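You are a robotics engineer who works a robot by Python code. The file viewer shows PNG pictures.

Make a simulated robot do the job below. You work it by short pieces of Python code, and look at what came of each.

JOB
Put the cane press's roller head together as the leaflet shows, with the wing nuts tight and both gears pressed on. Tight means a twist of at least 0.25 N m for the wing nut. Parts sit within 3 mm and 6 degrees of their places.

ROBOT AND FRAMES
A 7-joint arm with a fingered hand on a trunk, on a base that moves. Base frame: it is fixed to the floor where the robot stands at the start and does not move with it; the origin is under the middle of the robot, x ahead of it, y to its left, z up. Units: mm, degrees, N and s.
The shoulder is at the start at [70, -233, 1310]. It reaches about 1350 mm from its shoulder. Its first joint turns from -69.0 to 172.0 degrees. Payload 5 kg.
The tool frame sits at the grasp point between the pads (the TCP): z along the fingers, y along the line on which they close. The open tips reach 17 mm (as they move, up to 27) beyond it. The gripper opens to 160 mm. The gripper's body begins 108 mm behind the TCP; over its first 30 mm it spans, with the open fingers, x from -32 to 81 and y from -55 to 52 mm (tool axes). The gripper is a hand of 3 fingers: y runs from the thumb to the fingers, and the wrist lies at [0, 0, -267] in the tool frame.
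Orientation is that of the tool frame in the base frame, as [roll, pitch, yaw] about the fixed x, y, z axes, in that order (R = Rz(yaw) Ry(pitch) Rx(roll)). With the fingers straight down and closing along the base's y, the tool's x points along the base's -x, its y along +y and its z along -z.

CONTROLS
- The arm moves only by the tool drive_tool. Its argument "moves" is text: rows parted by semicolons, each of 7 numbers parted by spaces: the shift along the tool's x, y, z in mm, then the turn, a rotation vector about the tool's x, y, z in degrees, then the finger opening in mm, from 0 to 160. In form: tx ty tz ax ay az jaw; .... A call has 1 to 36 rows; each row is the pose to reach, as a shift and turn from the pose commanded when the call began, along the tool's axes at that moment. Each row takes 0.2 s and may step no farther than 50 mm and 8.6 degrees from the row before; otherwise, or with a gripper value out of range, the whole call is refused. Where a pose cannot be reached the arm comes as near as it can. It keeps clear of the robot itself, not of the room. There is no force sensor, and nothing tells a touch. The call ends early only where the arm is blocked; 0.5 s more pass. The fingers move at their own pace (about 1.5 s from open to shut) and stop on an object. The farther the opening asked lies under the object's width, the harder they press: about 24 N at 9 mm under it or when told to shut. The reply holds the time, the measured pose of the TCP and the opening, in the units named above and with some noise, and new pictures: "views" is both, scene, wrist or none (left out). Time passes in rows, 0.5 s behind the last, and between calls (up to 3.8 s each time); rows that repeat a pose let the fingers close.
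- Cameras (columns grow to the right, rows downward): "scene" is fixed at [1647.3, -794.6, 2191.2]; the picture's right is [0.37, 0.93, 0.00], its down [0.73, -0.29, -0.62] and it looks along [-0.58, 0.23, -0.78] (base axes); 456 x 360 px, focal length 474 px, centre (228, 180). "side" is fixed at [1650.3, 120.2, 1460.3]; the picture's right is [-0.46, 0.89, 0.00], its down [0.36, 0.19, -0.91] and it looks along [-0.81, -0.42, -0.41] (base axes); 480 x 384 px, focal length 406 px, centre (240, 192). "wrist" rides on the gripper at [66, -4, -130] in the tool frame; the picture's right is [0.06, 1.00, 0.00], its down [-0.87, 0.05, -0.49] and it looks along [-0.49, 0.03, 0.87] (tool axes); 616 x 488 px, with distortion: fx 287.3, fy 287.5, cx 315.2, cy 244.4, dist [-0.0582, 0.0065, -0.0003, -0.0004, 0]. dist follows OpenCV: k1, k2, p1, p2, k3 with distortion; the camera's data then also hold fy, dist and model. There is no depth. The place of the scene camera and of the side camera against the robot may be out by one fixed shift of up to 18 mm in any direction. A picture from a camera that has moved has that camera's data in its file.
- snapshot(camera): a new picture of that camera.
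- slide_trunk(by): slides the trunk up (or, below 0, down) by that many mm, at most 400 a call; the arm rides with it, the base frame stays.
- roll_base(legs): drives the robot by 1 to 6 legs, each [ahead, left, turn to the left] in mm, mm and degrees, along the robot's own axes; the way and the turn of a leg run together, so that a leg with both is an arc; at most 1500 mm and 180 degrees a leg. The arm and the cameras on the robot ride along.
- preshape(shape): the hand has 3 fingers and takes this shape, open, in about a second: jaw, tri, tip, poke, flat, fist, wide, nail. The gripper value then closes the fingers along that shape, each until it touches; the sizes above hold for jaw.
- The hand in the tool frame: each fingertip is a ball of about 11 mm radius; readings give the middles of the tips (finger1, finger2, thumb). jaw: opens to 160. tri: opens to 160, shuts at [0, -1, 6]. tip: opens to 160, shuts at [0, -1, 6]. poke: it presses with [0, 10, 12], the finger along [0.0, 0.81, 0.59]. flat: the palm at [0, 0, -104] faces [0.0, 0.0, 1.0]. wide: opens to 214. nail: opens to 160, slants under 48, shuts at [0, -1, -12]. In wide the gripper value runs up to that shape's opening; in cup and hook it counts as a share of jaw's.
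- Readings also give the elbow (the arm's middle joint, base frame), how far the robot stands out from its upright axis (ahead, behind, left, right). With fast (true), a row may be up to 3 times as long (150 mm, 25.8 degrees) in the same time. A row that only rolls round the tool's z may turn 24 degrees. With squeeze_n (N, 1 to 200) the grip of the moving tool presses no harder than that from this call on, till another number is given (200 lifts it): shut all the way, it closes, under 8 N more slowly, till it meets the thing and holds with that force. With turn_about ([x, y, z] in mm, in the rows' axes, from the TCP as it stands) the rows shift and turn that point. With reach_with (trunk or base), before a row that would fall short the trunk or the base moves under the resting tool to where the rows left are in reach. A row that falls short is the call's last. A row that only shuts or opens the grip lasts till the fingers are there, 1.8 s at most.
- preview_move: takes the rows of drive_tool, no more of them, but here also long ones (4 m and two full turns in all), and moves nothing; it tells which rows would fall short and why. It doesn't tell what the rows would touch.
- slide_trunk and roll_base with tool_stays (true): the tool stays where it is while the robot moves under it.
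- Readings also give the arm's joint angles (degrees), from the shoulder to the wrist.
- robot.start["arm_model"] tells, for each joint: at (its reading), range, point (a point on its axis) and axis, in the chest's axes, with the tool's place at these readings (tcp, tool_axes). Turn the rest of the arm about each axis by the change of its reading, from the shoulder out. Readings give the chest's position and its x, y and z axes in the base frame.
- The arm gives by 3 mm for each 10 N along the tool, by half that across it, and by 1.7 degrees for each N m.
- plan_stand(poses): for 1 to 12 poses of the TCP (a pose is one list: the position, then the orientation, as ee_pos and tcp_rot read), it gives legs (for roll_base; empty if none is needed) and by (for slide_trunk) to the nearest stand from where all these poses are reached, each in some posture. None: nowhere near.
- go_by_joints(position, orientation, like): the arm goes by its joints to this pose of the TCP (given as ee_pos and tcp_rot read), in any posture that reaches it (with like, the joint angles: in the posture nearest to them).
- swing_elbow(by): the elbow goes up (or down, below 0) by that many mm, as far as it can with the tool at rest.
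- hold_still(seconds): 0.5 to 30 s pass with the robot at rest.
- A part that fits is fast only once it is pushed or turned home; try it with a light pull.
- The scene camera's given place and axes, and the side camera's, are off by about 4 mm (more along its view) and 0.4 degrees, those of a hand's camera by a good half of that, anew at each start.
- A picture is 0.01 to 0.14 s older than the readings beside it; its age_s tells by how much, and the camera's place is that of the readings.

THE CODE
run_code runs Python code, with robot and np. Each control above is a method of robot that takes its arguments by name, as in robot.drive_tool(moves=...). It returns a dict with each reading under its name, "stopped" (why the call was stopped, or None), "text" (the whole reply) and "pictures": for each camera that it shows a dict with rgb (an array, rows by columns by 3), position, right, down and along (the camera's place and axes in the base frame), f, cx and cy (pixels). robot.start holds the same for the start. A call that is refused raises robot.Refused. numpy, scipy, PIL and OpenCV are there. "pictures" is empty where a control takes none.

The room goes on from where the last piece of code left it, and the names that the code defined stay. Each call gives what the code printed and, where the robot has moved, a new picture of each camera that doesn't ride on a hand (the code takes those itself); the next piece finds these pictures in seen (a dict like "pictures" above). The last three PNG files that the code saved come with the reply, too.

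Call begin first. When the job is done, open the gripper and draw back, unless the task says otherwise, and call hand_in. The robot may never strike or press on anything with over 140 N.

Request:
begin()

```text
The code runs in /workdir/runs/start0.
time_s: 0.0
ee_pos: [560.8, -572.7, 1245.5]
tcp_rot: [180.0, -0.1, 180.0]
opening: 160.2
shape: jaw
fingertips: [[15.7, 90.2, 7.5], [-15.0, 90.4, 6.1], [0.6, -91.8, 4.5]]
joint angles: [-3.1, 133.6, 3.4, 114.9, -67.5, 38.0, 35.4]
elbow: [127.2, -640.7, 1696.8]
trunk travel left (down, up): [-700.0, 240.0]
robot x, y, heading: [4.7, 3.3, -0.2]
stands out: [622.0, 280.0, 280.0, 746.0]
chest position: [1.6, -6.4, 1310.3]
chest axes: [[1.0, 0.0, -0.0024], [0.0, 1.0, 0.0053], [0.0024, -0.0053, 1.0]]
at 0 s; pictures: scene, side
```

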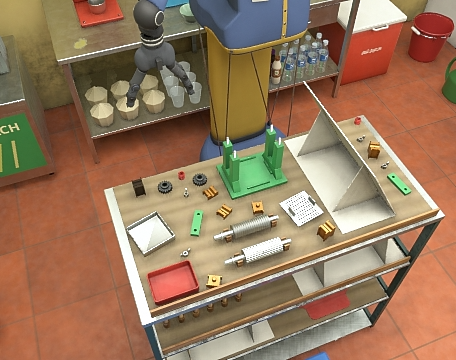

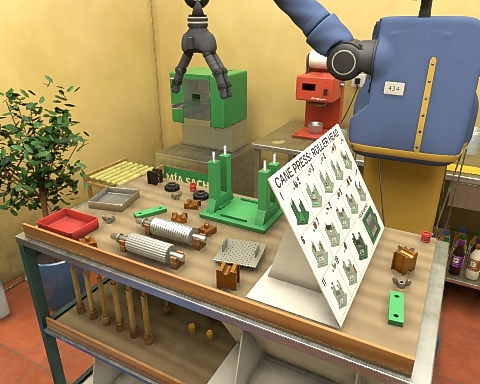

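```python
import json
from PIL import Image
s=robot.start
for k,v in s.items():
    if k!='pictures': print(k, v)
for c,p in s['pictures'].items():
    print(c,{k:v for k,v in p.items() if k!='rgb'})
def save(rgb,name,scale=1,crop=None):
    im=Image.fromarray(np.asarray(rgb).astype(np.uint8))
    if crop: im=im.crop(crop)
    if scale!=1: im=im.resize((int(im.width*scale),int(im.height*scale)),Image.LANCZOS)
    im.save(name)
r=robot.snapshot(camera='wrist')
print(r['text'])
print({k:v for k,v in r['pictures']['wrist'].items() if k!='rgb'})
save(r['pictures']['wrist']['rgb'],'w.png',2)
save(s['pictures']['scene']['rgb'],'s.png',4,(90,70,456,330))
save(s['pictures']['side']['rgb'],'d.png',3,(0,110,480,384))
```

```text
stopped None
text time_s: 0.0
ee_pos: [560.8, -572.7, 1245.5]
tcp_rot: [180.0, -0.1, 180.0]
opening: 160.2
shape: jaw
fingertips: [[15.7, 90.2, 7.5], [-15.0, 90.4, 6.1], [0.6, -91.8, 4.5]]
joint angles: [-3.1, 133.6, 3.4, 114.9, -67.5, 38.0, 35.4]
elbow: [127.2, -640.7, 1696.8]
trunk travel left (down, up): [-700.0, 240.0]
robot x, y, heading: [4.7, 3.3, -0.2]
stands out: [622.0, 280.0, 280.0, 746.0]
chest position: [1.6, -6.4, 1310.3]
chest axes: [[1.0, 0.0, -0.0024], [0.0, 1.0, 0.0053], [0.0024, -0.0053, 1.0]]
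time_s 0.0
ee_pos [560.8, -572.7, 1245.5]
tcp_rot [180.0, -0.1, 180.0]
opening 160.2
shape jaw
fingertips [[15.7, 90.2, 7.5], [-15.0, 90.4, 6.1], [0.6, -91.8, 4.5]]
joint angles [-3.1, 133.6, 3.4, 114.9, -67.5, 38.0, 35.4]
elbow [127.2, -640.7, 1696.8]
trunk travel left (down, up) [-700.0, 240.0]
robot x, y, heading [4.7, 3.3, -0.2]
stands out [622.0, 280.0, 280.0, 746.0]
chest position [1.6, -6.4, 1310.3]
chest axes [[1.0, 0.0, -0.0024], [0.0, 1.0, 0.0053], [0.0024, -0.0053, 1.0]]
arm_model {'at': [-3.15, 133.6, 3.36, 114.95, -67.5, 38.0, 35.43], 'range': [[-66.0, 170.0], [-23.0, 147.0], [-147.0, 147.0], [2.0, 144.0], [-84.0, 84.0], [-115.0, 115.0], [-172.0, 172.0]], 'point': [[66.9, -138.3, 1.4], [66.9, -226.2, 1.9], [73.0, -347.6, 118.6], [124.9, -629.3, 390.5], [519.8, -508.9, 286.1], [553.7, -556.9, 212.5], [553.9, -557.4, 157.5]], 'axis': [[0.0, -1.0, 0.0053], [-0.9986, 0.0003, 0.0525], [0.0362, -0.7204, 0.6926], [-0.0205, 0.6923, 0.7213], [0.4542, -0.6362, 0.6236], [0.815, 0.5795, -0.0024], [0.0039, -0.0097, -0.9999]], 'slides': [False, False, False, False, False, False, False], 'tcp': [554.7, -559.4, -54.2], 'tool_axes': [[-1.0, 0.0002, -0.0039], [0.0002, 1.0, -0.0097], [0.0039, -0.0097, -0.9999]]}
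scene {'position': array([1647.3, -794.6, 2191.2]), 'right': array([0.3733, 0.9277, 0.    ]), 'down': array([ 0.7276, -0.2927, -0.6204]), 'along': array([-0.5756,  0.2316, -0.7842]), 'f': 473.8, 'cx': 228.0, 'cy': 180.0, 'age_s': 0.114}
wrist {'position': array([ 495.2, -574.6, 1376.4]), 'right': array([-6.220e-02,  9.981e-01,  3.000e-04]), 'down': array([0.869 , 0.054 , 0.4917]), 'along': array([ 0.4907,  0.0309, -0.8708]), 'f': 287.3, 'cx': 315.2, 'cy': 244.4, 'fy': 287.5, 'dist': array([-0.0582,  0.0065, -0.0003, -0.0004,  0.    ]), 'model': 'radial', 'age_s': 0.124}
side {'position': array([1650.3,  120.2, 1460.3]), 'right': array([-0.4588,  0.8885,  0.    ]), 'down': array([ 0.3608,  0.1863, -0.9139]), 'along': array([-0.812 , -0.4193, -0.406 ]), 'f': 405.9, 'cx': 240.0, 'cy': 192.0, 'age_s': 0.101}
taken
{'position': array([ 495.2, -574.6, 1376.4]), 'right': array([-6.220e-02,  9.981e-01,  3.000e-04]), 'down': array([0.869 , 0.054 , 0.4917]), 'along': array([ 0.4907,  0.0309, -0.8708]), 'f': 287.3, 'cx': 315.2, 'cy': 244.4, 'fy': 287.5, 'dist': array([-0.0582,  0.0065, -0.0003, -0.0004,  0.    ]), 'model': 'radial', 'age_s': 0.124}
at 0 s; pictures: w.png, s.png, d.png
```

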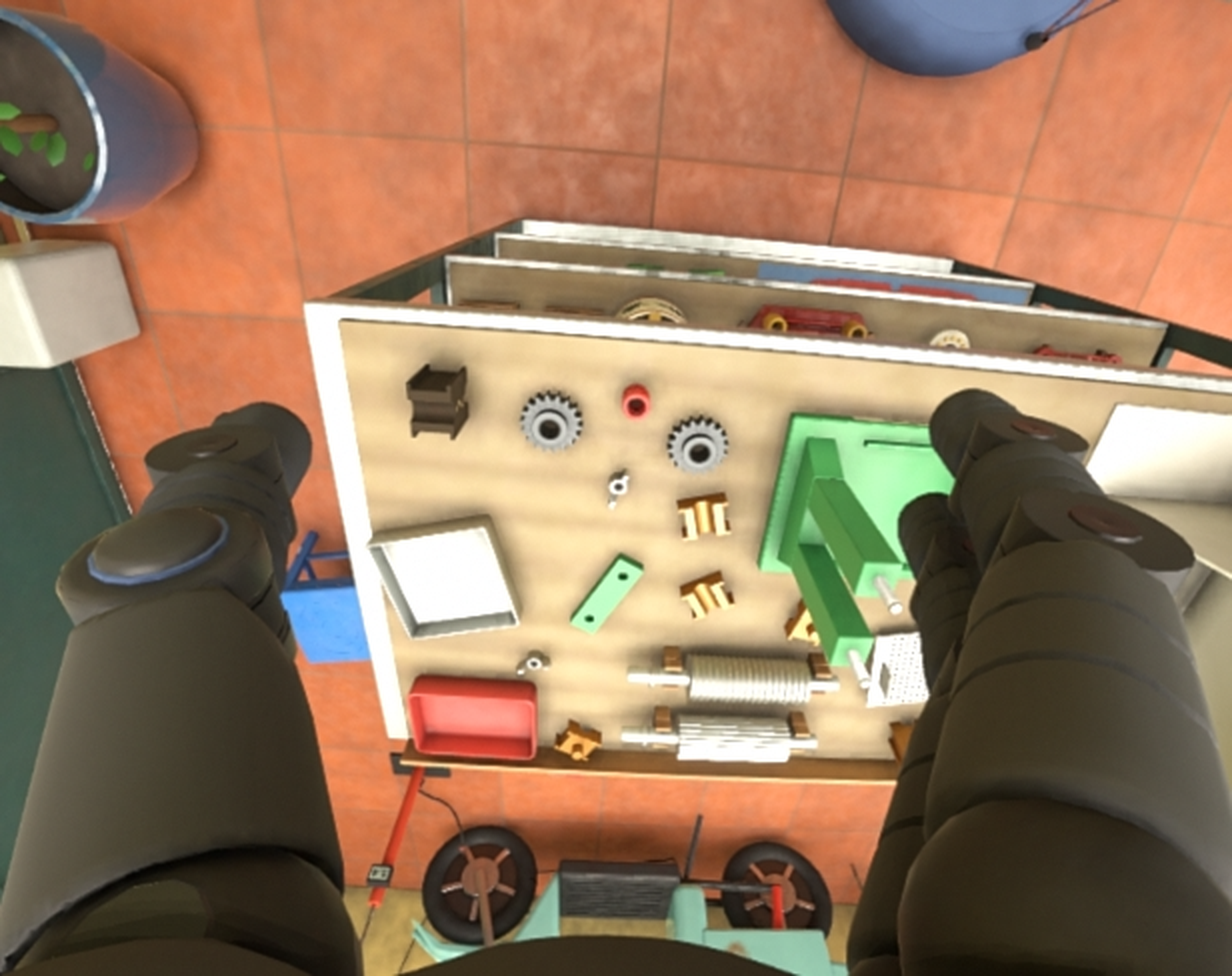

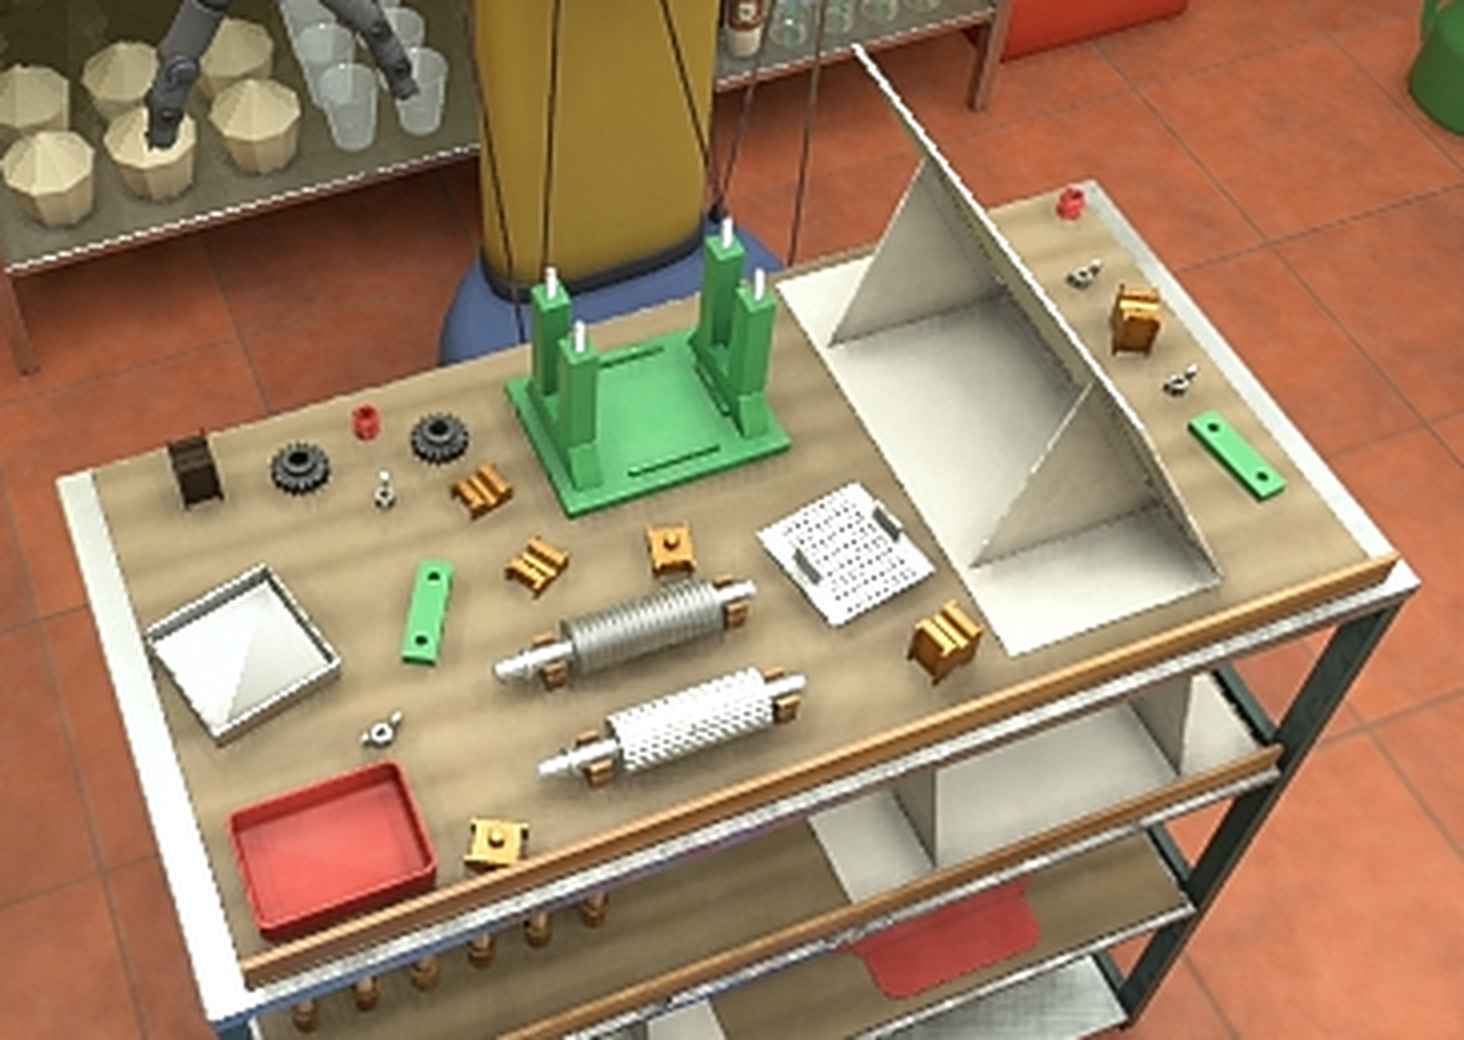

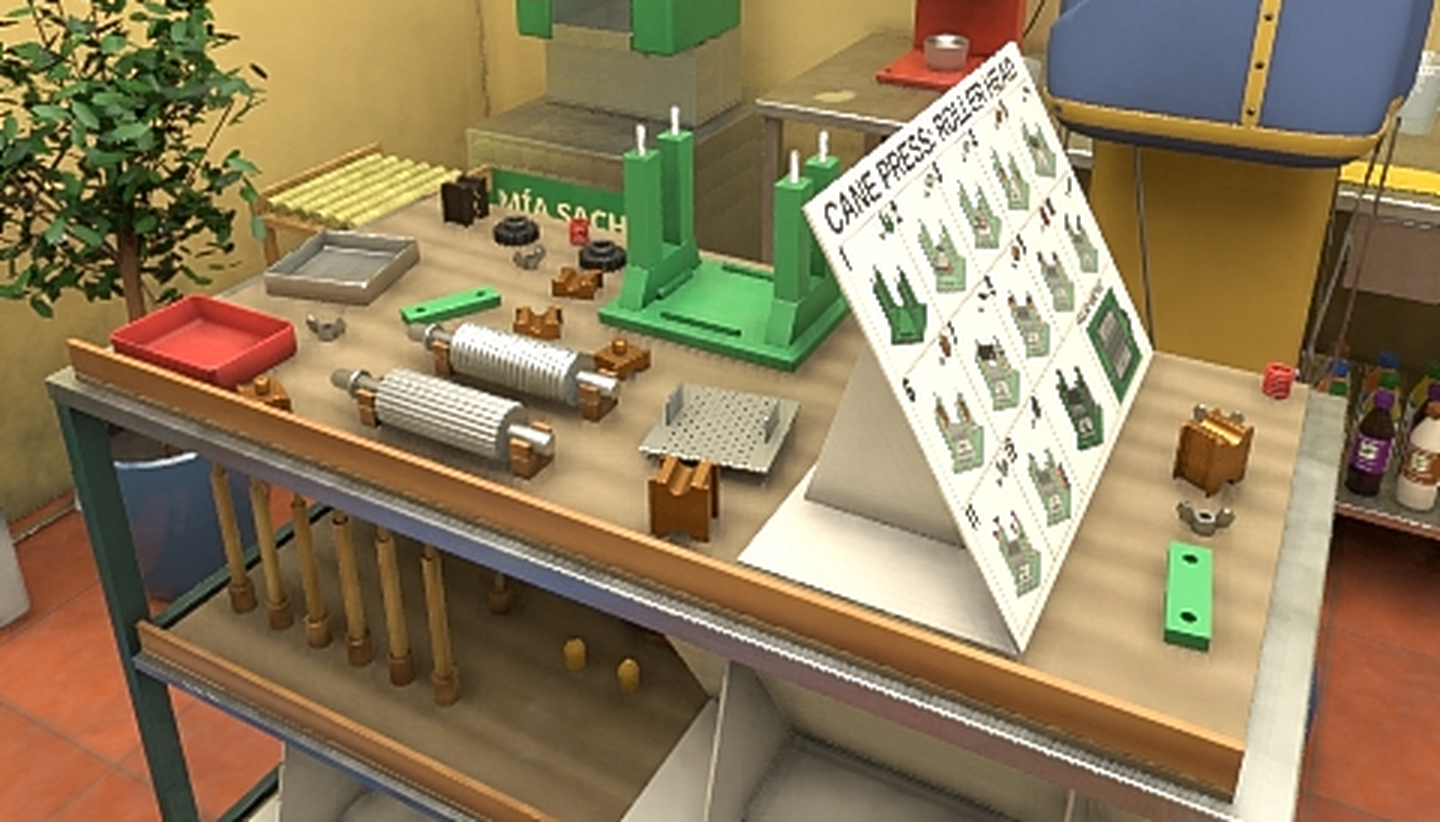

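```python
lib = r'''
import numpy as np, cv2, pickle, os
from PIL import Image, ImageDraw
from scipy.spatial.transform import Rotation as Rot
np.set_printoptions(precision=2,suppress=True,linewidth=150)
def save(rgb,name,scale=1,crop=None):
    im=Image.fromarray(np.asarray(rgb).astype(np.uint8))
    if crop: im=im.crop(crop)
    if scale!=1: im=im.resize((int(im.width*scale),int(im.height*scale)),Image.BICUBIC)
    im.save(name)
def camR(p):
    R=np.array([p['right'],p['down'],p['along']],float).T
    u,_,vt=np.linalg.svd(R); return u@vt
def Kof(p): return np.array([[p['f'],0,p['cx']],[0,p.get('fy',p['f']),p['cy']],[0,0,1.]])
def Dof(p): return np.array(p.get('dist',np.zeros(5)),float)
def ray(p,uv):
    xy=cv2.undistortPointsIter(np.array([[uv]],float),Kof(p),Dof(p),None,None,(cv2.TERM_CRITERIA_COUNT|cv2.TERM_CRITERIA_EPS,50,1e-9))[0,0]
    d=camR(p)@np.array([xy[0],xy[1],1.]); return np.array(p['position'],float),d/np.linalg.norm(d)
def proj(p,X):
    X=np.atleast_2d(np.array(X,float)); Xc=(X-p['position'])@camR(p)
    uv,_=cv2.projectPoints(Xc,np.zeros(3),np.zeros(3),Kof(p),Dof(p)); return uv[:,0,:]
def onz(p,uv,z):
    o,d=ray(p,uv); return o+d*(z-o[2])/d[2]
def onplane(p,uv,P,n):
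    o,d=ray(p,uv); n=np.array(n,float); return o+d*((np.array(P)-o)@n)/(d@n)
def tri(*obs):
    A=np.zeros((3,3));b=np.zeros(3);rs=[]
    for p,uv in obs:
        o,d=ray(p,uv);M=np.eye(3)-np.outer(d,d);A+=M;b+=M@o;rs.append((o,M))
    X=np.linalg.solve(A,b); return X,np.array([np.linalg.norm(M@(X-o)) for o,M in rs])
def RPY(e): return Rot.from_euler('xyz',e,degrees=True).as_matrix()
def toRPY(R): return Rot.from_matrix(R).as_euler('xyz',degrees=True)
def Rz(a): return Rot.from_euler('z',a,degrees=True).as_matrix()
def Ry(a): return Rot.from_euler('y',a,degrees=True).as_matrix()
def Rx(a): return Rot.from_euler('x',a,degrees=True).as_matrix()
DOWN=np.diag([-1.,1,-1])
'''
open('lib0.py','w').write(lib); exec(lib)
S0=robot.start['pictures']['scene'];D0=robot.start['pictures']['side'];W0=r['pictures']['wrist']
sc=lambda u,v:(90+u/4,70+v/4)
sd=lambda u,v:(u/3,110+v/3)
for n,a,b in [('stud1',(550,270),(675,108)),('stud2',(580,323),(641,127)),('stud3',(727,222),(823,133)),('stud4',(759,272),(795,152)),
 ('leaf top near',(855,47),(1016,43)),('leaf top far',(1145,430),(804,205)),('leaf bottom far',(1222,578),(1021,652)),('stand corner',(1012,655),(738,560)),('red2',(1071,195),(1278,370)),('bar',(1213,428),(1192,558)),('gear',(300,455),(516,222))]:
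    print(n,tri((S0,sc(*a)),(D0,sd(*b))))
```

```text
stud1 (array([ 702.56, -416.19, 1117.54]), array([0.18, 0.18]))
stud2 (array([ 763.2 , -416.24, 1117.49]), array([1.01, 1.01]))
stud3 (array([ 705.92, -265.83, 1117.2 ]), array([0.06, 0.06]))
stud4 (array([ 765.18, -266.32, 1118.08]), array([0.19, 0.19]))
leaf top near (array([ 633.07, -123.58, 1196.24]), array([2.11, 2.11]))
leaf top far (array([1060.75, -130.98, 1201.51]), array([0.31, 0.31]))
leaf bottom far (array([1056.89,   19.04,  936.91]), array([0.38, 0.38]))
stand corner (array([1056.4 , -172.58,  935.63]), array([0.36, 0.36]))
red2 (array([648.63, 126.88, 952.62]), array([0.46, 0.46]))
bar (array([926.37,  97.69, 942.77]), array([1.08, 1.08]))
gear (array([ 676.22, -628.99,  952.28]), array([1.27, 1.27]))
at 0 s; pictures: none, as the robot has not moved
```

```python
lib1 = r'''
class St: pass
G=St(); G.log=[]; G.pics={}
def upd(r,sync=False):
    G.L=r; G.p=np.array(r['ee_pos'],float); G.R=RPY(r['tcp_rot'])
    if sync: G.cp=G.p.copy(); G.cR=G.R.copy()
def rvec(R): return Rot.from_matrix(R).as_rotvec(degrees=True)
def status(tag=''):
    r=G.L
    print(tag,'t',r['time_s'],'p',G.p,'rpy',np.array(r['tcp_rot']),'op',r['opening'],'| err',G.p-G.cp,'rot',rvec(G.R@G.cR.T),'| j',np.round(r['joint angles']).astype(int), ('STOP '+str(r['stopped'])) if r['stopped'] else '')
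def rowof(p,R,j):
    t=G.cR.T@(np.array(p)-G.cp); a=rvec(G.cR.T@R)
    return ' '.join('%.3f'%v for v in [*t,*a,j])
def interp(p0,R0,p1,R1,step=40,astep=7,n=None):
    rv=rvec(R0.T@R1); ang=np.linalg.norm(rv)
    if n is None: n=int(max(1,np.ceil(np.linalg.norm(p1-p0)/step-1e-6),np.ceil(ang/astep-1e-6)))
    return [(p0+(p1-p0)*k/n,R0@Rot.from_rotvec(rv*k/n,degrees=True).as_matrix()) for k in range(1,n+1)]
def runrows(rows,quiet=False,**kw):
    # rows: list of (p,R,jaw) absolute
    i=0
    while i<len(rows):
        ch=rows[i:i+36]; i+=36
        r=robot.drive_tool(moves='; '.join(rowof(*x) for x in ch),**kw)
        G.cp=np.array(ch[-1][0],float); G.cR=ch[-1][1].copy(); G.jaw=ch[-1][2]
        upd(r)
        if r['stopped']:
            status('!!'); print(r['text']); upd(r,True); return False
    if not quiet: status()
    return True
def go(p=None,R=None,jaw=None,step=40,astep=7,hold=0,quiet=False,**kw):
    p=G.cp.copy() if p is None else np.array(p,float); R=G.cR if R is None else R; jaw=G.jaw if jaw is None else jaw
    rows=[(a,b,jaw) for a,b in interp(G.cp,G.cR,p,R,step,astep)]
    rows+= [rows[-1]]*hold
    return runrows(rows,quiet,**kw)
def rel(d,**kw): return go(G.cp+np.array(d,float),**kw)
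def path(wps,jaw=None,step=40,astep=7,quiet=False,**kw):
    jaw=G.jaw if jaw is None else jaw
    rows=[];p0,R0=G.cp,G.cR
    for p,R in wps:
        p=np.array(p,float); R=R0 if R is None else R
        rows+=[(a,b,jaw) for a,b in interp(p0,R0,p,R,step,astep)]; p0,R0=p,R
    return runrows(rows,quiet,**kw)
def prev(wps):
    r=robot.preview_move(moves='; '.join(rowof(p,R,G.jaw) for p,R in wps)); return r['text']
def snap(name=None,cam='wrist',scale=2,crop=None):
    r=robot.snapshot(camera=cam); p=r['pictures'][cam]; p['tcp']=G.p.copy(); p['tR']=G.R.copy(); p['cp']=G.cp.copy(); p['cR']=G.cR.copy()
    if name:
        G.pics[name]=p; 
        if scale: save(p['rgb'],name+'.png',scale,crop)
    return p
CAMP=np.array([66,-4,-130.])
'''
open('lib1.py','w').write(lib1); exec(lib1)
upd(robot.start,True); G.jaw=160
CAMR=G.R.T@camR(W0); print(CAMR, G.R.T@(W0['position']-G.p))
def campose(pos,along,down):
    a=np.array(along,float);a/=np.linalg.norm(a);d=np.array(down,float);d-=a*(a@d);d/=np.linalg.norm(d);rr=np.cross(d,a)
    R=np.array([rr,d,a]).T@CAMR.T
    return np.array(pos)-R@CAMP,R
C=np.array([845,-54,1068.]);N=np.array([0,.875,.486])
for dist,al,dn in [(300,-N,(0,0,-1)),(300,(0,-.7,-.7),(0,0,-1)),(300,(0,-.7,-.7),(0,0,1)),(300,(0,-.8,-.6),(-1,0,0)),(300,(0,-.8,-.6),(1,0,0))]:
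    p,R=campose(C+N*dist,al,dn); print(p,toRPY(R),R[:,2]); print(prev([(p,R)]))
```

```text
[[ 0.06 -0.87 -0.49]
 [ 1.    0.05  0.03]
 [-0.   -0.49  0.87]] [  65.83   -1.9  -130.79]
[ 845.14   77.92 1148.82] [-81.96 -86.4  171.99] [ 0.   -1.    0.01]
would fall short: row 1 (row 1: joint 2, 5 at its end (1 is at the shoulder); short by 555.0 mm and 92.0 degrees; no clear posture reaches the last pose from here; it does with the base 0.0 mm ahead and 600.0 to the left; with reach_with the robot looks for a place from which the rows are in reach)
fingertips at the last pose, as now bent (base frame): [[753.0, 72.0, 1161.0], [755.0, 72.0, 1131.0], [936.0, 74.0, 1157.0]]
[ 845.14  100.81 1115.44] [-167.3   -74.15 -103.17] [ 0.   -0.96 -0.27]
would fall short: row 1 (row 1: joint 2, 5 at its end (1 is at the shoulder); short by 545.0 mm and 81.0 degrees; no clear posture reaches the last pose from here; it does with the base 0.0 mm ahead and 600.0 to the left and the trunk moved by -150.0; with reach_with the robot looks for a place from which the rows are in reach)
fingertips at the last pose, as now bent (base frame): [[753.0, 93.0, 1125.0], [755.0, 101.0, 1096.0], [936.0, 96.0, 1122.0]]
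[ 844.86  110.14 1106.11] [179.03  15.42  86.3 ] [-0.   -0.27 -0.96]
would fall short: row 1 (row 1: joint 2, 5 at its end (1 is at the shoulder); short by 342.0 mm and 43.0 degrees; another posture of the arm reaches the last pose; with reach_with the robot looks for a place from which the rows are in reach)
fingertips at the last pose, as now bent (base frame): [[935.0, 118.0, 1100.0], [933.0, 90.0, 1108.0], [752.0, 115.0, 1102.0]]
[ 851.6    92.03 1126.27] [123.8  -20.19  22.32] [ 0.49 -0.7  -0.52]
would fall short: row 1 (row 1: joint 5, 7 at its end (1 is at the shoulder); short by 343.0 mm and 80.0 degrees; no clear posture reaches the last pose from here; it does with the base -200.0 mm ahead and 0.0 to the left; it does with the tool turned by [26.0, 11.0, 10.0] degrees about the base axes; with reach_with the robot looks for a place from which the rows are in reach)
fingertips at the last pose, as now bent (base frame): [[862.0, 37.0, 1201.0], [836.0, 27.0, 1190.0], [858.0, 147.0, 1055.0]]
[ 838.4    91.85 1126.49] [-122.56  -14.22  153.59] [-0.49 -0.7  -0.52]
would fall short: row 1 (row 1: joint 2, 5 at its end (1 is at the shoulder); short by 493.0 mm and 42.0 degrees; no clear posture reaches the last pose from here; it does with the base 0.0 mm ahead and 300.0 to the left and the trunk moved by 150.0; with reach_with the robot looks for a place from which the rows are in reach)
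fingertips at the last pose, as now bent (base frame): [[826.0, 146.0, 1056.0], [852.0, 133.0, 1048.0], [830.0, 37.0, 1202.0]]
at 0 s; pictures: scene, side
```

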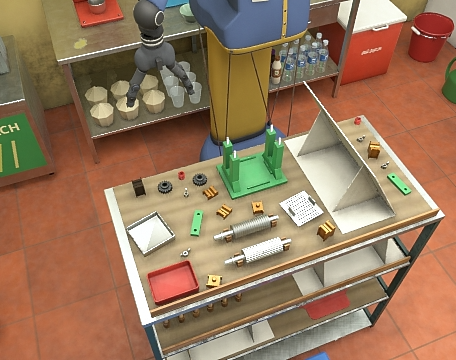

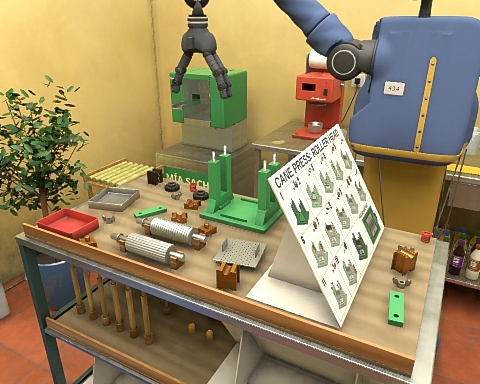

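```python
lib2 = r'''
from scipy.optimize import least_squares
AM=robot.start['arm_model']
Q0=np.array(AM['at']);QR=np.array(AM['range']);JP=np.array(AM['point']);JA=np.array(AM['axis']);JA/=np.linalg.norm(JA,axis=1)[:,None]
T0p=np.array(AM['tcp']);T0R=np.array(AM['tool_axes']).T
def _rod(a,t):
    K=np.array([[0,-a[2],a[1]],[a[2],0,-a[0]],[-a[1],a[0],0]]);return np.eye(3)+np.sin(t)*K+(1-np.cos(t))*K@K
def fk(q,full=False):
    R=np.eye(3);t=np.zeros(3);pts=[]
    for i in range(7):
        pts.append(R@JP[i]+t)
        Ri=_rod(JA[i],np.radians(q[i]-Q0[i]));ti=JP[i]-Ri@JP[i]
        t=R@ti+t;R=R@Ri
    if full: return R@T0p+t,R@T0R,np.array(pts)
    return R@T0p+t,R@T0R
def chest():
    return np.array(G.L['chest position'],float),np.array(G.L['chest axes'],float).T
def ik(p,R,q0=None,ch=None,w=0.02):
    cp,cR=chest() if ch is None else ch
    pl=cR.T@(np.array(p)-cp);Rl=cR.T@R
    q0=np.array(G.L['joint angles'] if q0 is None else q0,float); q0=np.clip(q0,QR[:,0]+1.01,QR[:,1]-1.01)
    def f(q):
        a,b=fk(q);return np.r_[a-pl,5*rvec(b@Rl.T),w*(q-q0)]
    s=least_squares(f,q0,bounds=(QR[:,0]+1,QR[:,1]-1),max_nfev=60)
    a,b,pts=fk(s.x,True)
    return s.x,np.linalg.norm(s.fun[:6]),(pts@cR.T+cp)
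'''
open('lib2.py','w').write(lib2); exec(lib2)
cp,cR=chest();a,b=fk(Q0);print(cR@a+cp,toRPY(cR@b))
rng=np.random.default_rng(0)
for by in [0,300,500,700]:
  for dist,al,dn in [(300,-N,(0,0,-1)),(300,(0,-.7,-.7),(0,0,1)),(300,(0,-.8,-.6),(-1,0,0)),(300,(0,-.8,-.6),(1,0,0))]:
    p,R=campose(C+N*dist,al,dn)
    out=[]
    for k in range(6):
        q0=Q0 if k==0 else rng.uniform(QR[:,0],QR[:,1])
        q,e,pts=ik(p,R,q0,(cp+[0,by,0],cR))
        if e<2: out.append((np.round(q).astype(int).tolist(),np.round(pts[3]).tolist()))
    print(by,dn,len(out)); [print('    ',o) for o in out[:3]]
```

```text
[ 556.17 -565.51 1251.8 ] [-179.75    0.09  179.99]
0 (0, 0, -1) 0
0 (0, 0, 1) 0
0 (-1, 0, 0) 0
0 (1, 0, 0) 0
300 (0, 0, -1) 0
300 (0, 0, 1) 0
300 (-1, 0, 0) 1
     ([127, 0, -143, 104, -83, -6, -101], [534.0, 90.0, 1626.0])
300 (1, 0, 0) 0
500 (0, 0, -1) 2
     ([44, -22, 10, 85, 82, 23, 55], [457.0, 472.0, 959.0])
     ([44, -21, 9, 85, 83, 22, 55], [459.0, 464.0, 956.0])
500 (0, 0, 1) 3
     ([123, 33, -130, 88, -83, 17, 138], [491.0, -17.0, 1551.0])
     ([123, 33, -130, 88, -83, 17, 138], [491.0, -17.0, 1551.0])
     ([126, 31, -137, 89, -77, 21, 140], [486.0, 4.0, 1582.0])
500 (-1, 0, 0) 1
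     ([128, 21, -146, 109, -82, -22, -111], [509.0, 89.0, 1613.0])
500 (1, 0, 0) 0
700 (0, 0, -1) 5
     ([51, -22, 38, 89, 52, 23, 44], [498.0, 656.0, 999.0])
     ([51, -22, 38, 89, 52, 23, 44], [498.0, 656.0, 999.0])
     ([105, -22, 142, 89, -53, 23, -13], [587.0, 656.0, 1420.0])
700 (0, 0, 1) 4
     ([-48, 145, 23, 82, -66, 26, 127], [438.0, 157.0, 1601.0])
     ([124, 44, -135, 79, -83, 13, 120], [436.0, 98.0, 1524.0])
     ([124, 44, -135, 79, -83, 13, 120], [436.0, 98.0, 1524.0])
700 (-1, 0, 0) 5
     ([33, 43, -11, 110, -14, -104, 92], [329.0, 93.0, 981.0])
     ([37, 50, -25, 110, 14, -104, 77], [319.0, 47.0, 1033.0])
     ([122, -22, 136, 110, -1, -13, -96], [532.0, 653.0, 1571.0])
700 (1, 0, 0) 0
at 0 s; pictures: none, as the robot has not moved
```

```python
save(S0['rgb'],'s.png',3)
for n,uv in [('counter leg',(335,97)),('counter legL',(97,163)),('cooler',(343,84)),('cooler2',(387,73)),('bucket',(425,60)),('can',(447,100))]:
    print(n,onz(S0,uv,0))
for n,uv in [('c1',sc(58,480)),('c2',sc(1092,181)),('c3',sc(1420,582)),('c4',sc(208,1020))]: print(n,onz(S0,uv,935))
```

```text
counter leg [-359.63  802.5     0.  ]
counter legL [-379.71 -836.      0.  ]
cooler [-456.96  922.63    0.  ]
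cooler2 [-443.56 1277.23    0.  ]
bucket [-465.47 1621.53    0.  ]
can [ -48.63 1494.5     0.  ]
c1 [ 611.39 -820.43  935.  ]
c2 [626.   167.94 935.  ]
c3 [1117.87  164.97  935.  ]
c4 [1104.81 -828.61  935.  ]
at 0 s; pictures: s.png
```

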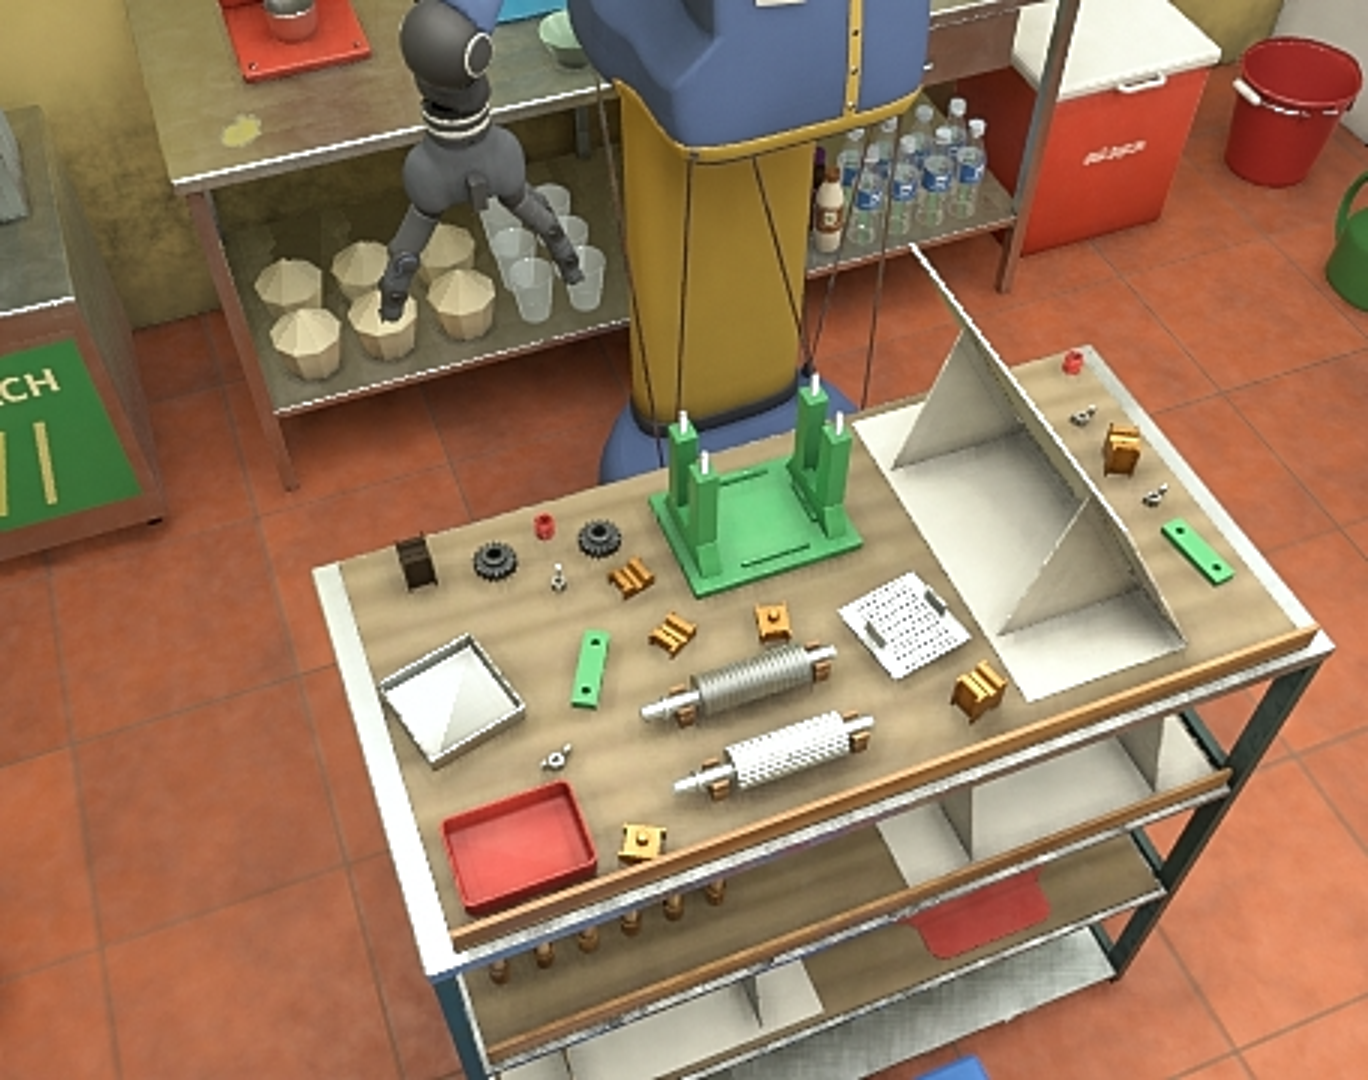

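```python
G.pics['W0']=W0
go([660,-572,1330],DOWN)
snap('a1')
def base(legs,**kw):
    r=robot.roll_base(legs=legs,**kw); upd(r,True); status('base'); print('   xyh',r['robot x, y, heading'],'chest',r['chest position']); return r
r=base([[50,300,0]])
print(r['text'])
snap('a2')
r=base([[0,450,0]])
snap('a3')
```

```text
t 1.4 p [ 658.6 -571.6 1329.7] rpy [179.9  -0.2 180. ] op 160.3 | err [-1.4  0.4 -0.3] rot [ 0.1  0.2 -0. ] | j [-13 142  10  98 -70  48  28] 
base t 4.1 p [ 709.9 -277.5 1329.7] rpy [180.   -0.2 179.9] op 160.3 | err [0. 0. 0.] rot [0. 0. 0.] | j [-13 142  10  98 -70  48  28] 
   xyh [50.9, 297.6, -0.2] chest [55.2, 289.4, 1309.8]
time_s: 4.1
ee_pos: [709.9, -277.5, 1329.7]
tcp_rot: [180.0, -0.2, 179.9]
opening: 160.3
shape: jaw
fingertips: [[15.0, 89.9, 5.4], [-15.1, 90.2, 6.4], [0.6, -91.8, 4.5]]
joint angles: [-13.3, 141.8, 9.8, 98.2, -69.9, 47.5, 28.3]
elbow: [255.4, -279.5, 1735.2]
trunk travel left (down, up): [-700.0, 240.0]
robot x, y, heading: [50.9, 297.6, -0.2]
stands out: [718.0, 280.0, 280.0, 678.0]
chest position: [55.2, 289.4, 1309.8]
chest axes: [[1.0, -0.0018, -0.003], [0.0018, 1.0, 0.0048], [0.003, -0.0048, 1.0]]
base t 6.9 p [ 707.9  161.  1328.4] rpy [179.8  -0.2 179.5] op 160.3 | err [0. 0. 0.] rot [0. 0. 0.] | j [-13 142  10  98 -70  48  28] 
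   xyh [53.0, 739.1, -0.3] chest [56.4, 734.1, 1309.3]
at 7 s; pictures: scene, side, a1.png, a2.png, a3.png
```

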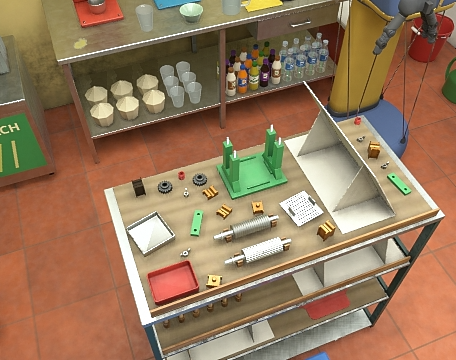

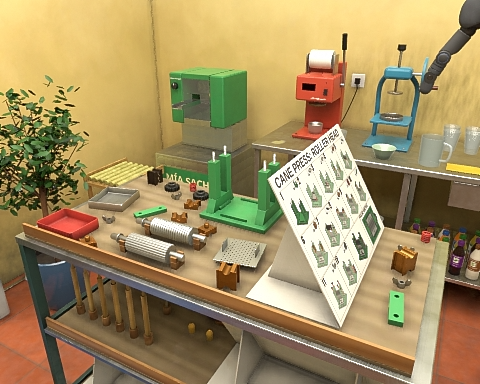

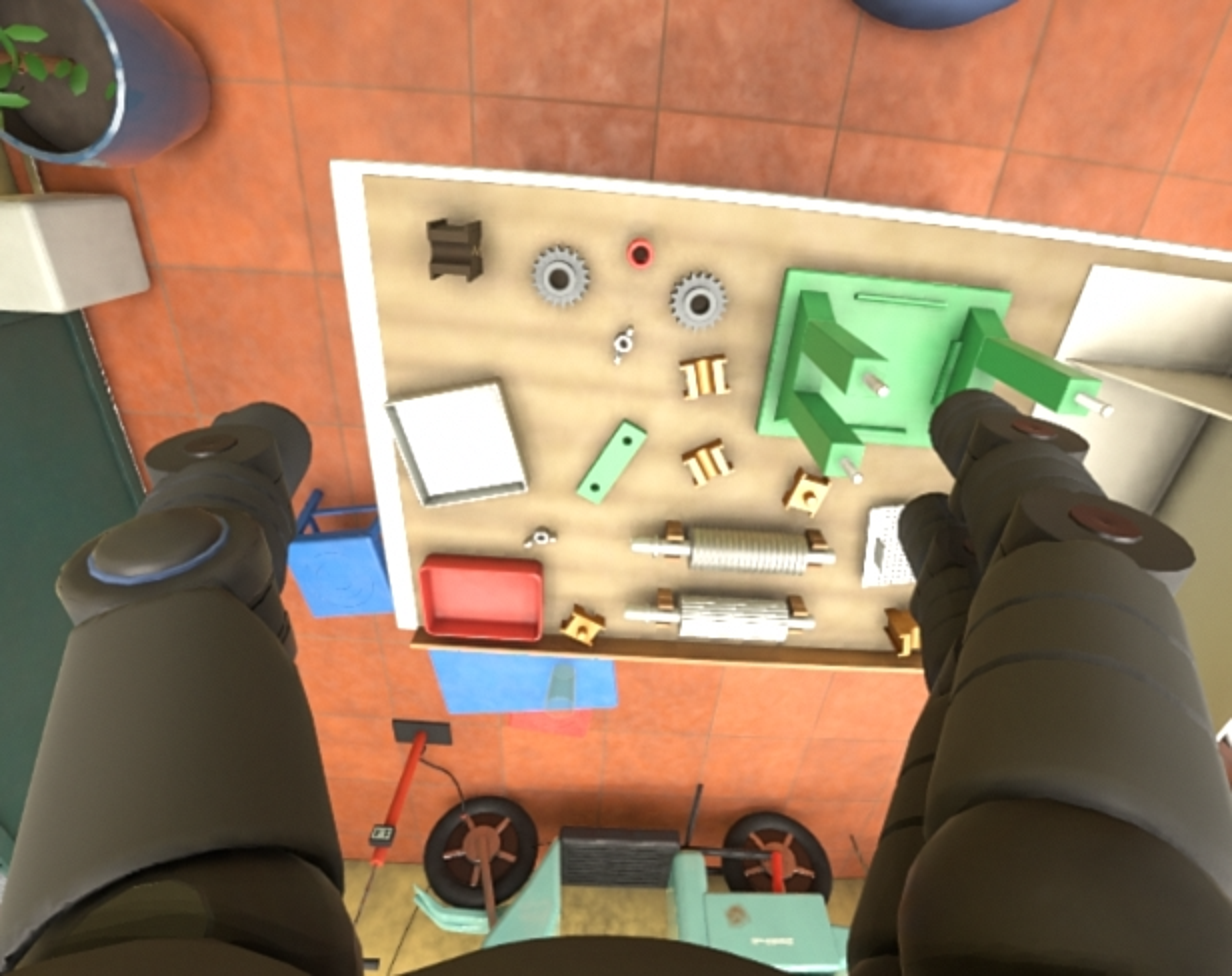

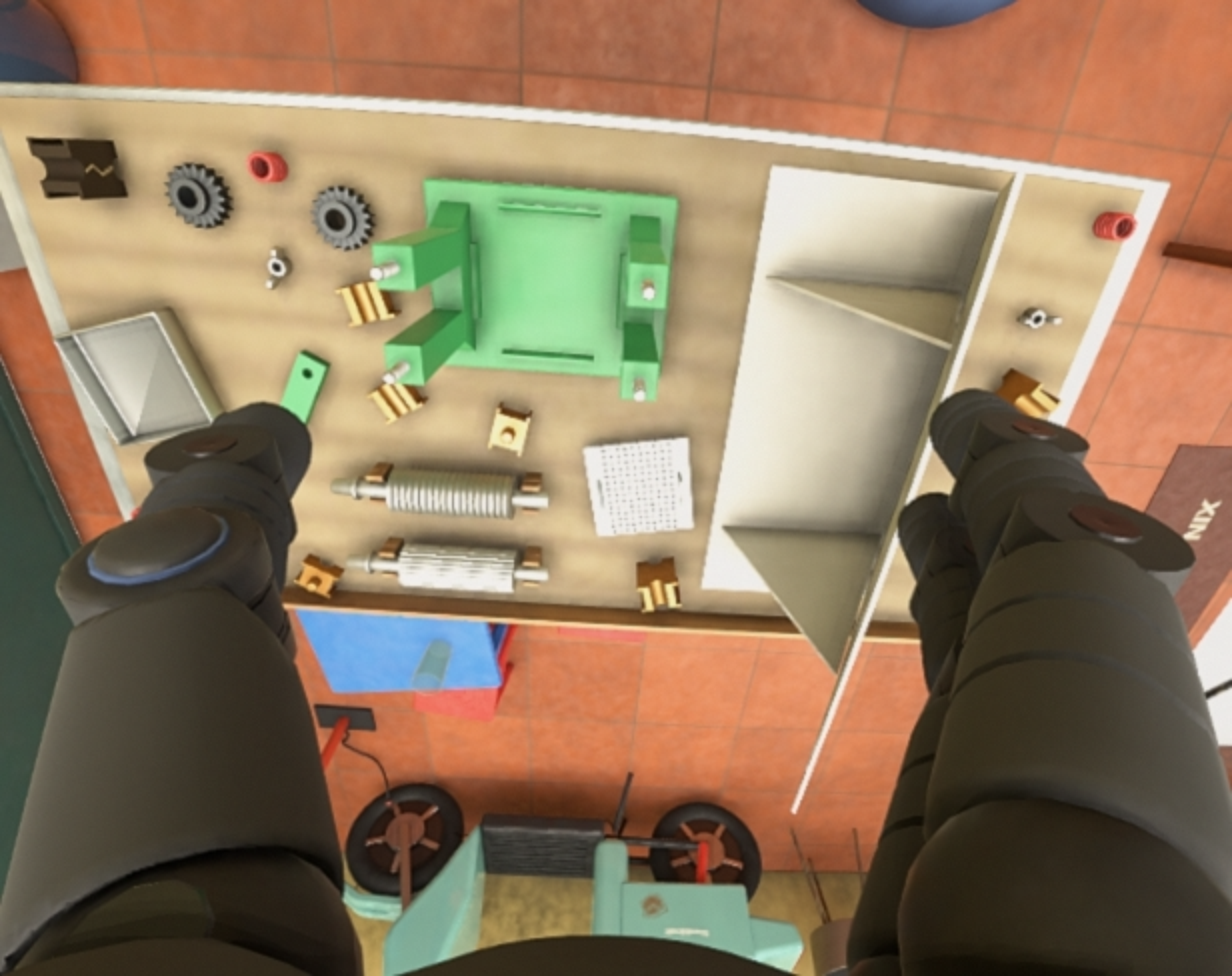

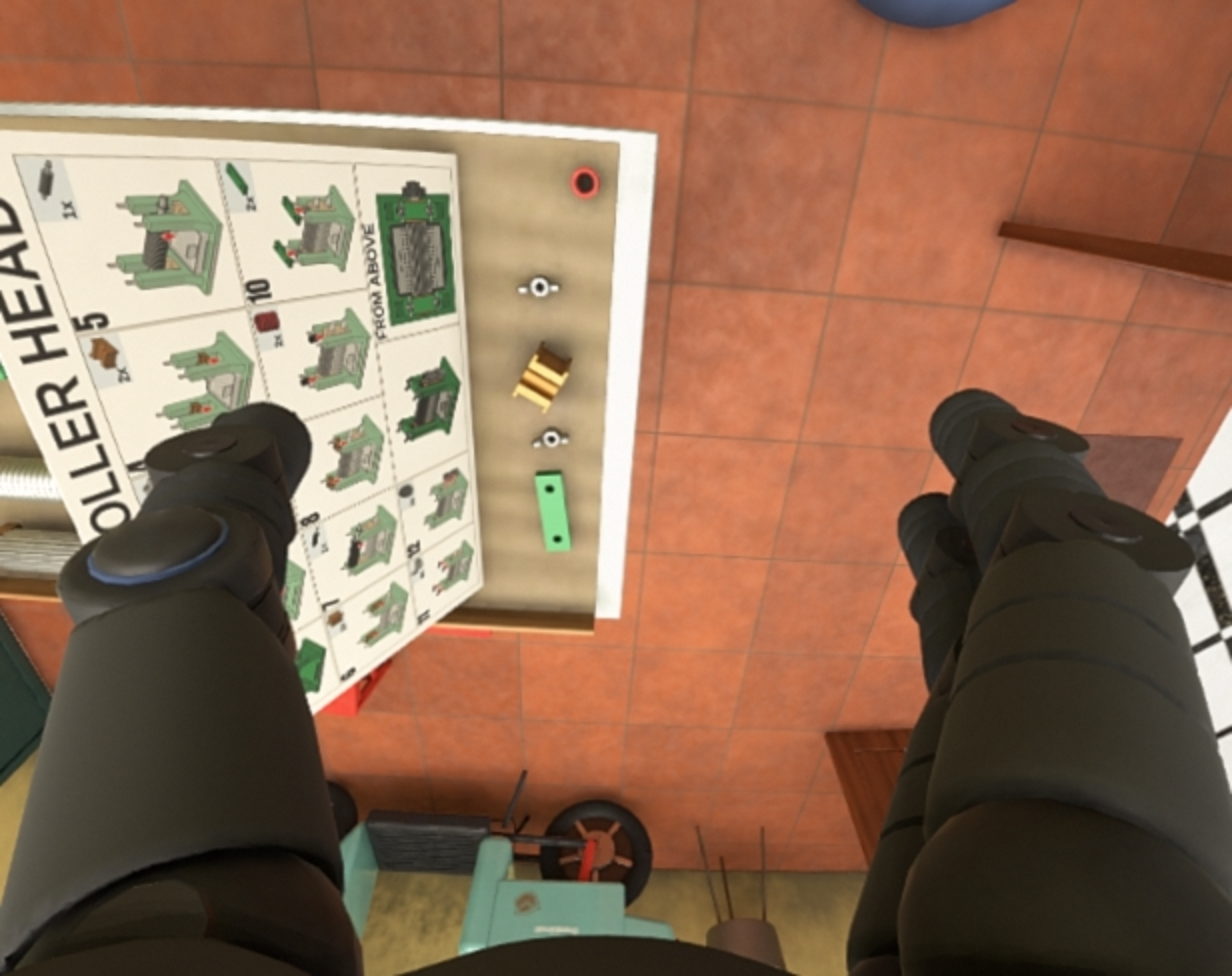

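```python
r=robot.preshape(shape='wide'); upd(r); G.jaw=214; status()
p,R=campose(C+N*280+[0,0,15],(0,-.7,-.7),(0,0,1))
print(p)
mid=np.array([p[0],p[1]+60,1260])
print(prev([(mid,R),(p,R)]))
```

```text
t 7.8 p [ 706.9  162.6 1330.7] rpy [179.9  -0.2 179.5] op 212.1 | err [-1.   1.6  2.3] rot [-0.1  0.   0. ] | j [-13 142  10  98 -70  48  28] 
[ 844.86   92.64 1111.39]
every row is in reach
fingertips at the last pose, as now bent (base frame): [[962.0, 106.0, 1124.0], [960.0, 78.0, 1132.0], [725.0, 107.0, 1127.0]]
at 8 s; pictures: scene, side
```

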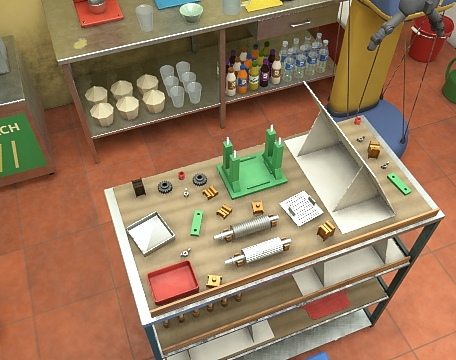

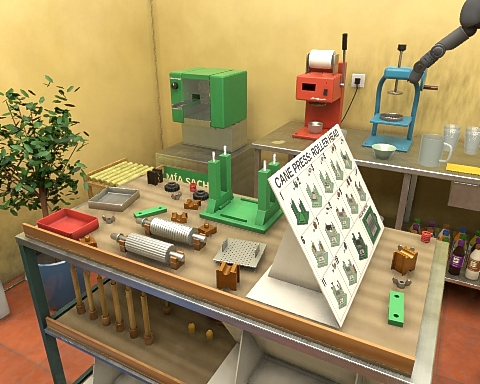

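```python
path([(mid,R),(p,R)])
RL=R
q=snap('l0',scale=0)
save(q['rgb'][::-1,::-1],'l0.png',2.5)
```

```text
t 12.8 p [ 844.1   95.8 1113.8] rpy [179.   15.6  86.2] op 212.4 | err [-0.76  3.16  2.41] rot [-0.18 -0.01 -0.09] | j [-42 139  21  88 -68  22 124]
at 13 s; pictures: scene, side, l0.png
```

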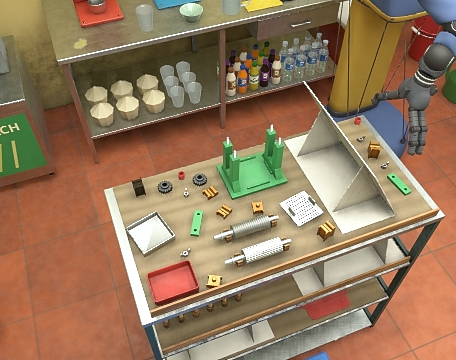

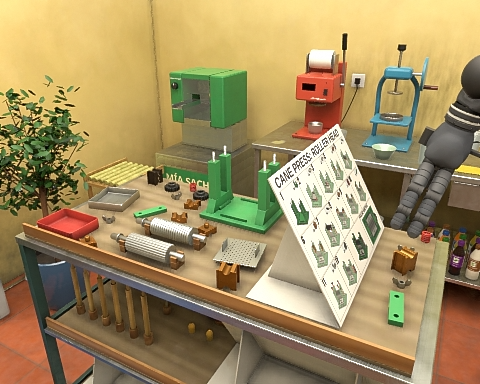

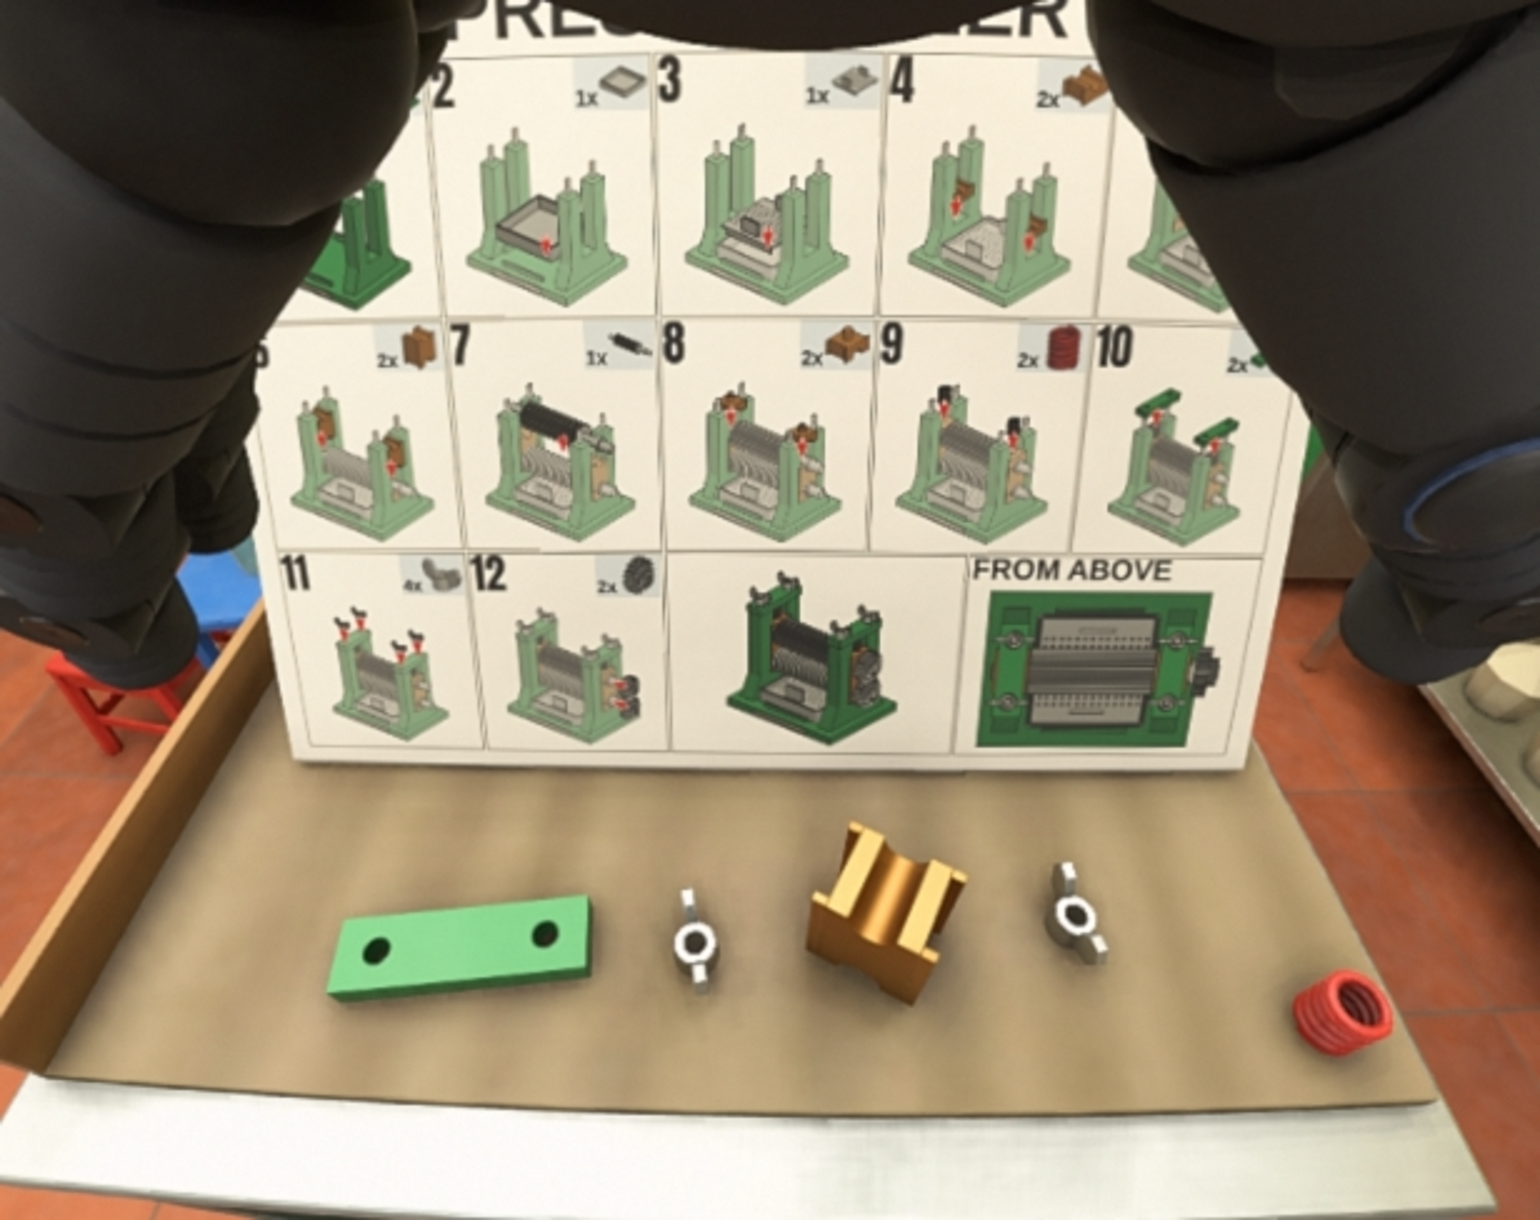

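```python
U=np.array([0,-.486,.875])
def leafrect(q,name,s=4,xr=(1075,620),ur=(160,-160)):
    xs=np.arange(xr[0],xr[1],-1/s); us=np.arange(ur[0],ur[1],-1/s)
    X=np.array([[0,C[1],C[2]]])[None]+xs[None,:,None]*np.array([1,0,0])+us[:,None,None]*U
    uv=proj(q,X.reshape(-1,3)).reshape(len(us),len(xs),2).astype(np.float32)
    im=cv2.remap(q['rgb'],uv[...,0],uv[...,1],cv2.INTER_CUBIC); save(im,name)
p1=p-N*85
go(p1+U*50+[-140,0,0]); q=snap('l1',scale=0); save(q['rgb'][::-1,::-1],'l1.png',2.5)
go(p1+U*50); q=snap('l2',scale=0); save(q['rgb'][::-1,::-1],'l2.png',2.5)
go(p1+U*50+[130,0,0]); q=snap('l3',scale=0); save(q['rgb'][::-1,::-1],'l3.png',2.5)
```

```text
t 15.0 p [ 701.5   -3.9 1119. ] rpy [179.   15.6  86.2] op 212.4 | err [-3.36  2.13  5.17] rot [-0.18 -0.01 -0.09] | j [-24 128   7 100 -69  16 118] 
 t 16.2 p [ 840.7   -3.4 1118.7] rpy [179.1  15.6  86.2] op 212.4 | err [-4.16  2.63  4.87] rot [-0.18  0.08 -0.12] | j [-41 138  14  80 -66  25 115] 
 t 18.1 p [ 971.8   -1.7 1116.8] rpy [178.9  15.6  86.2] op 212.4 | err [-3.06  4.33  2.97] rot [-0.19 -0.11 -0.07] | j [-58 146  23  53 -70  33 105]
at 18 s; pictures: scene, side, l1.png, l2.png, l3.png
```

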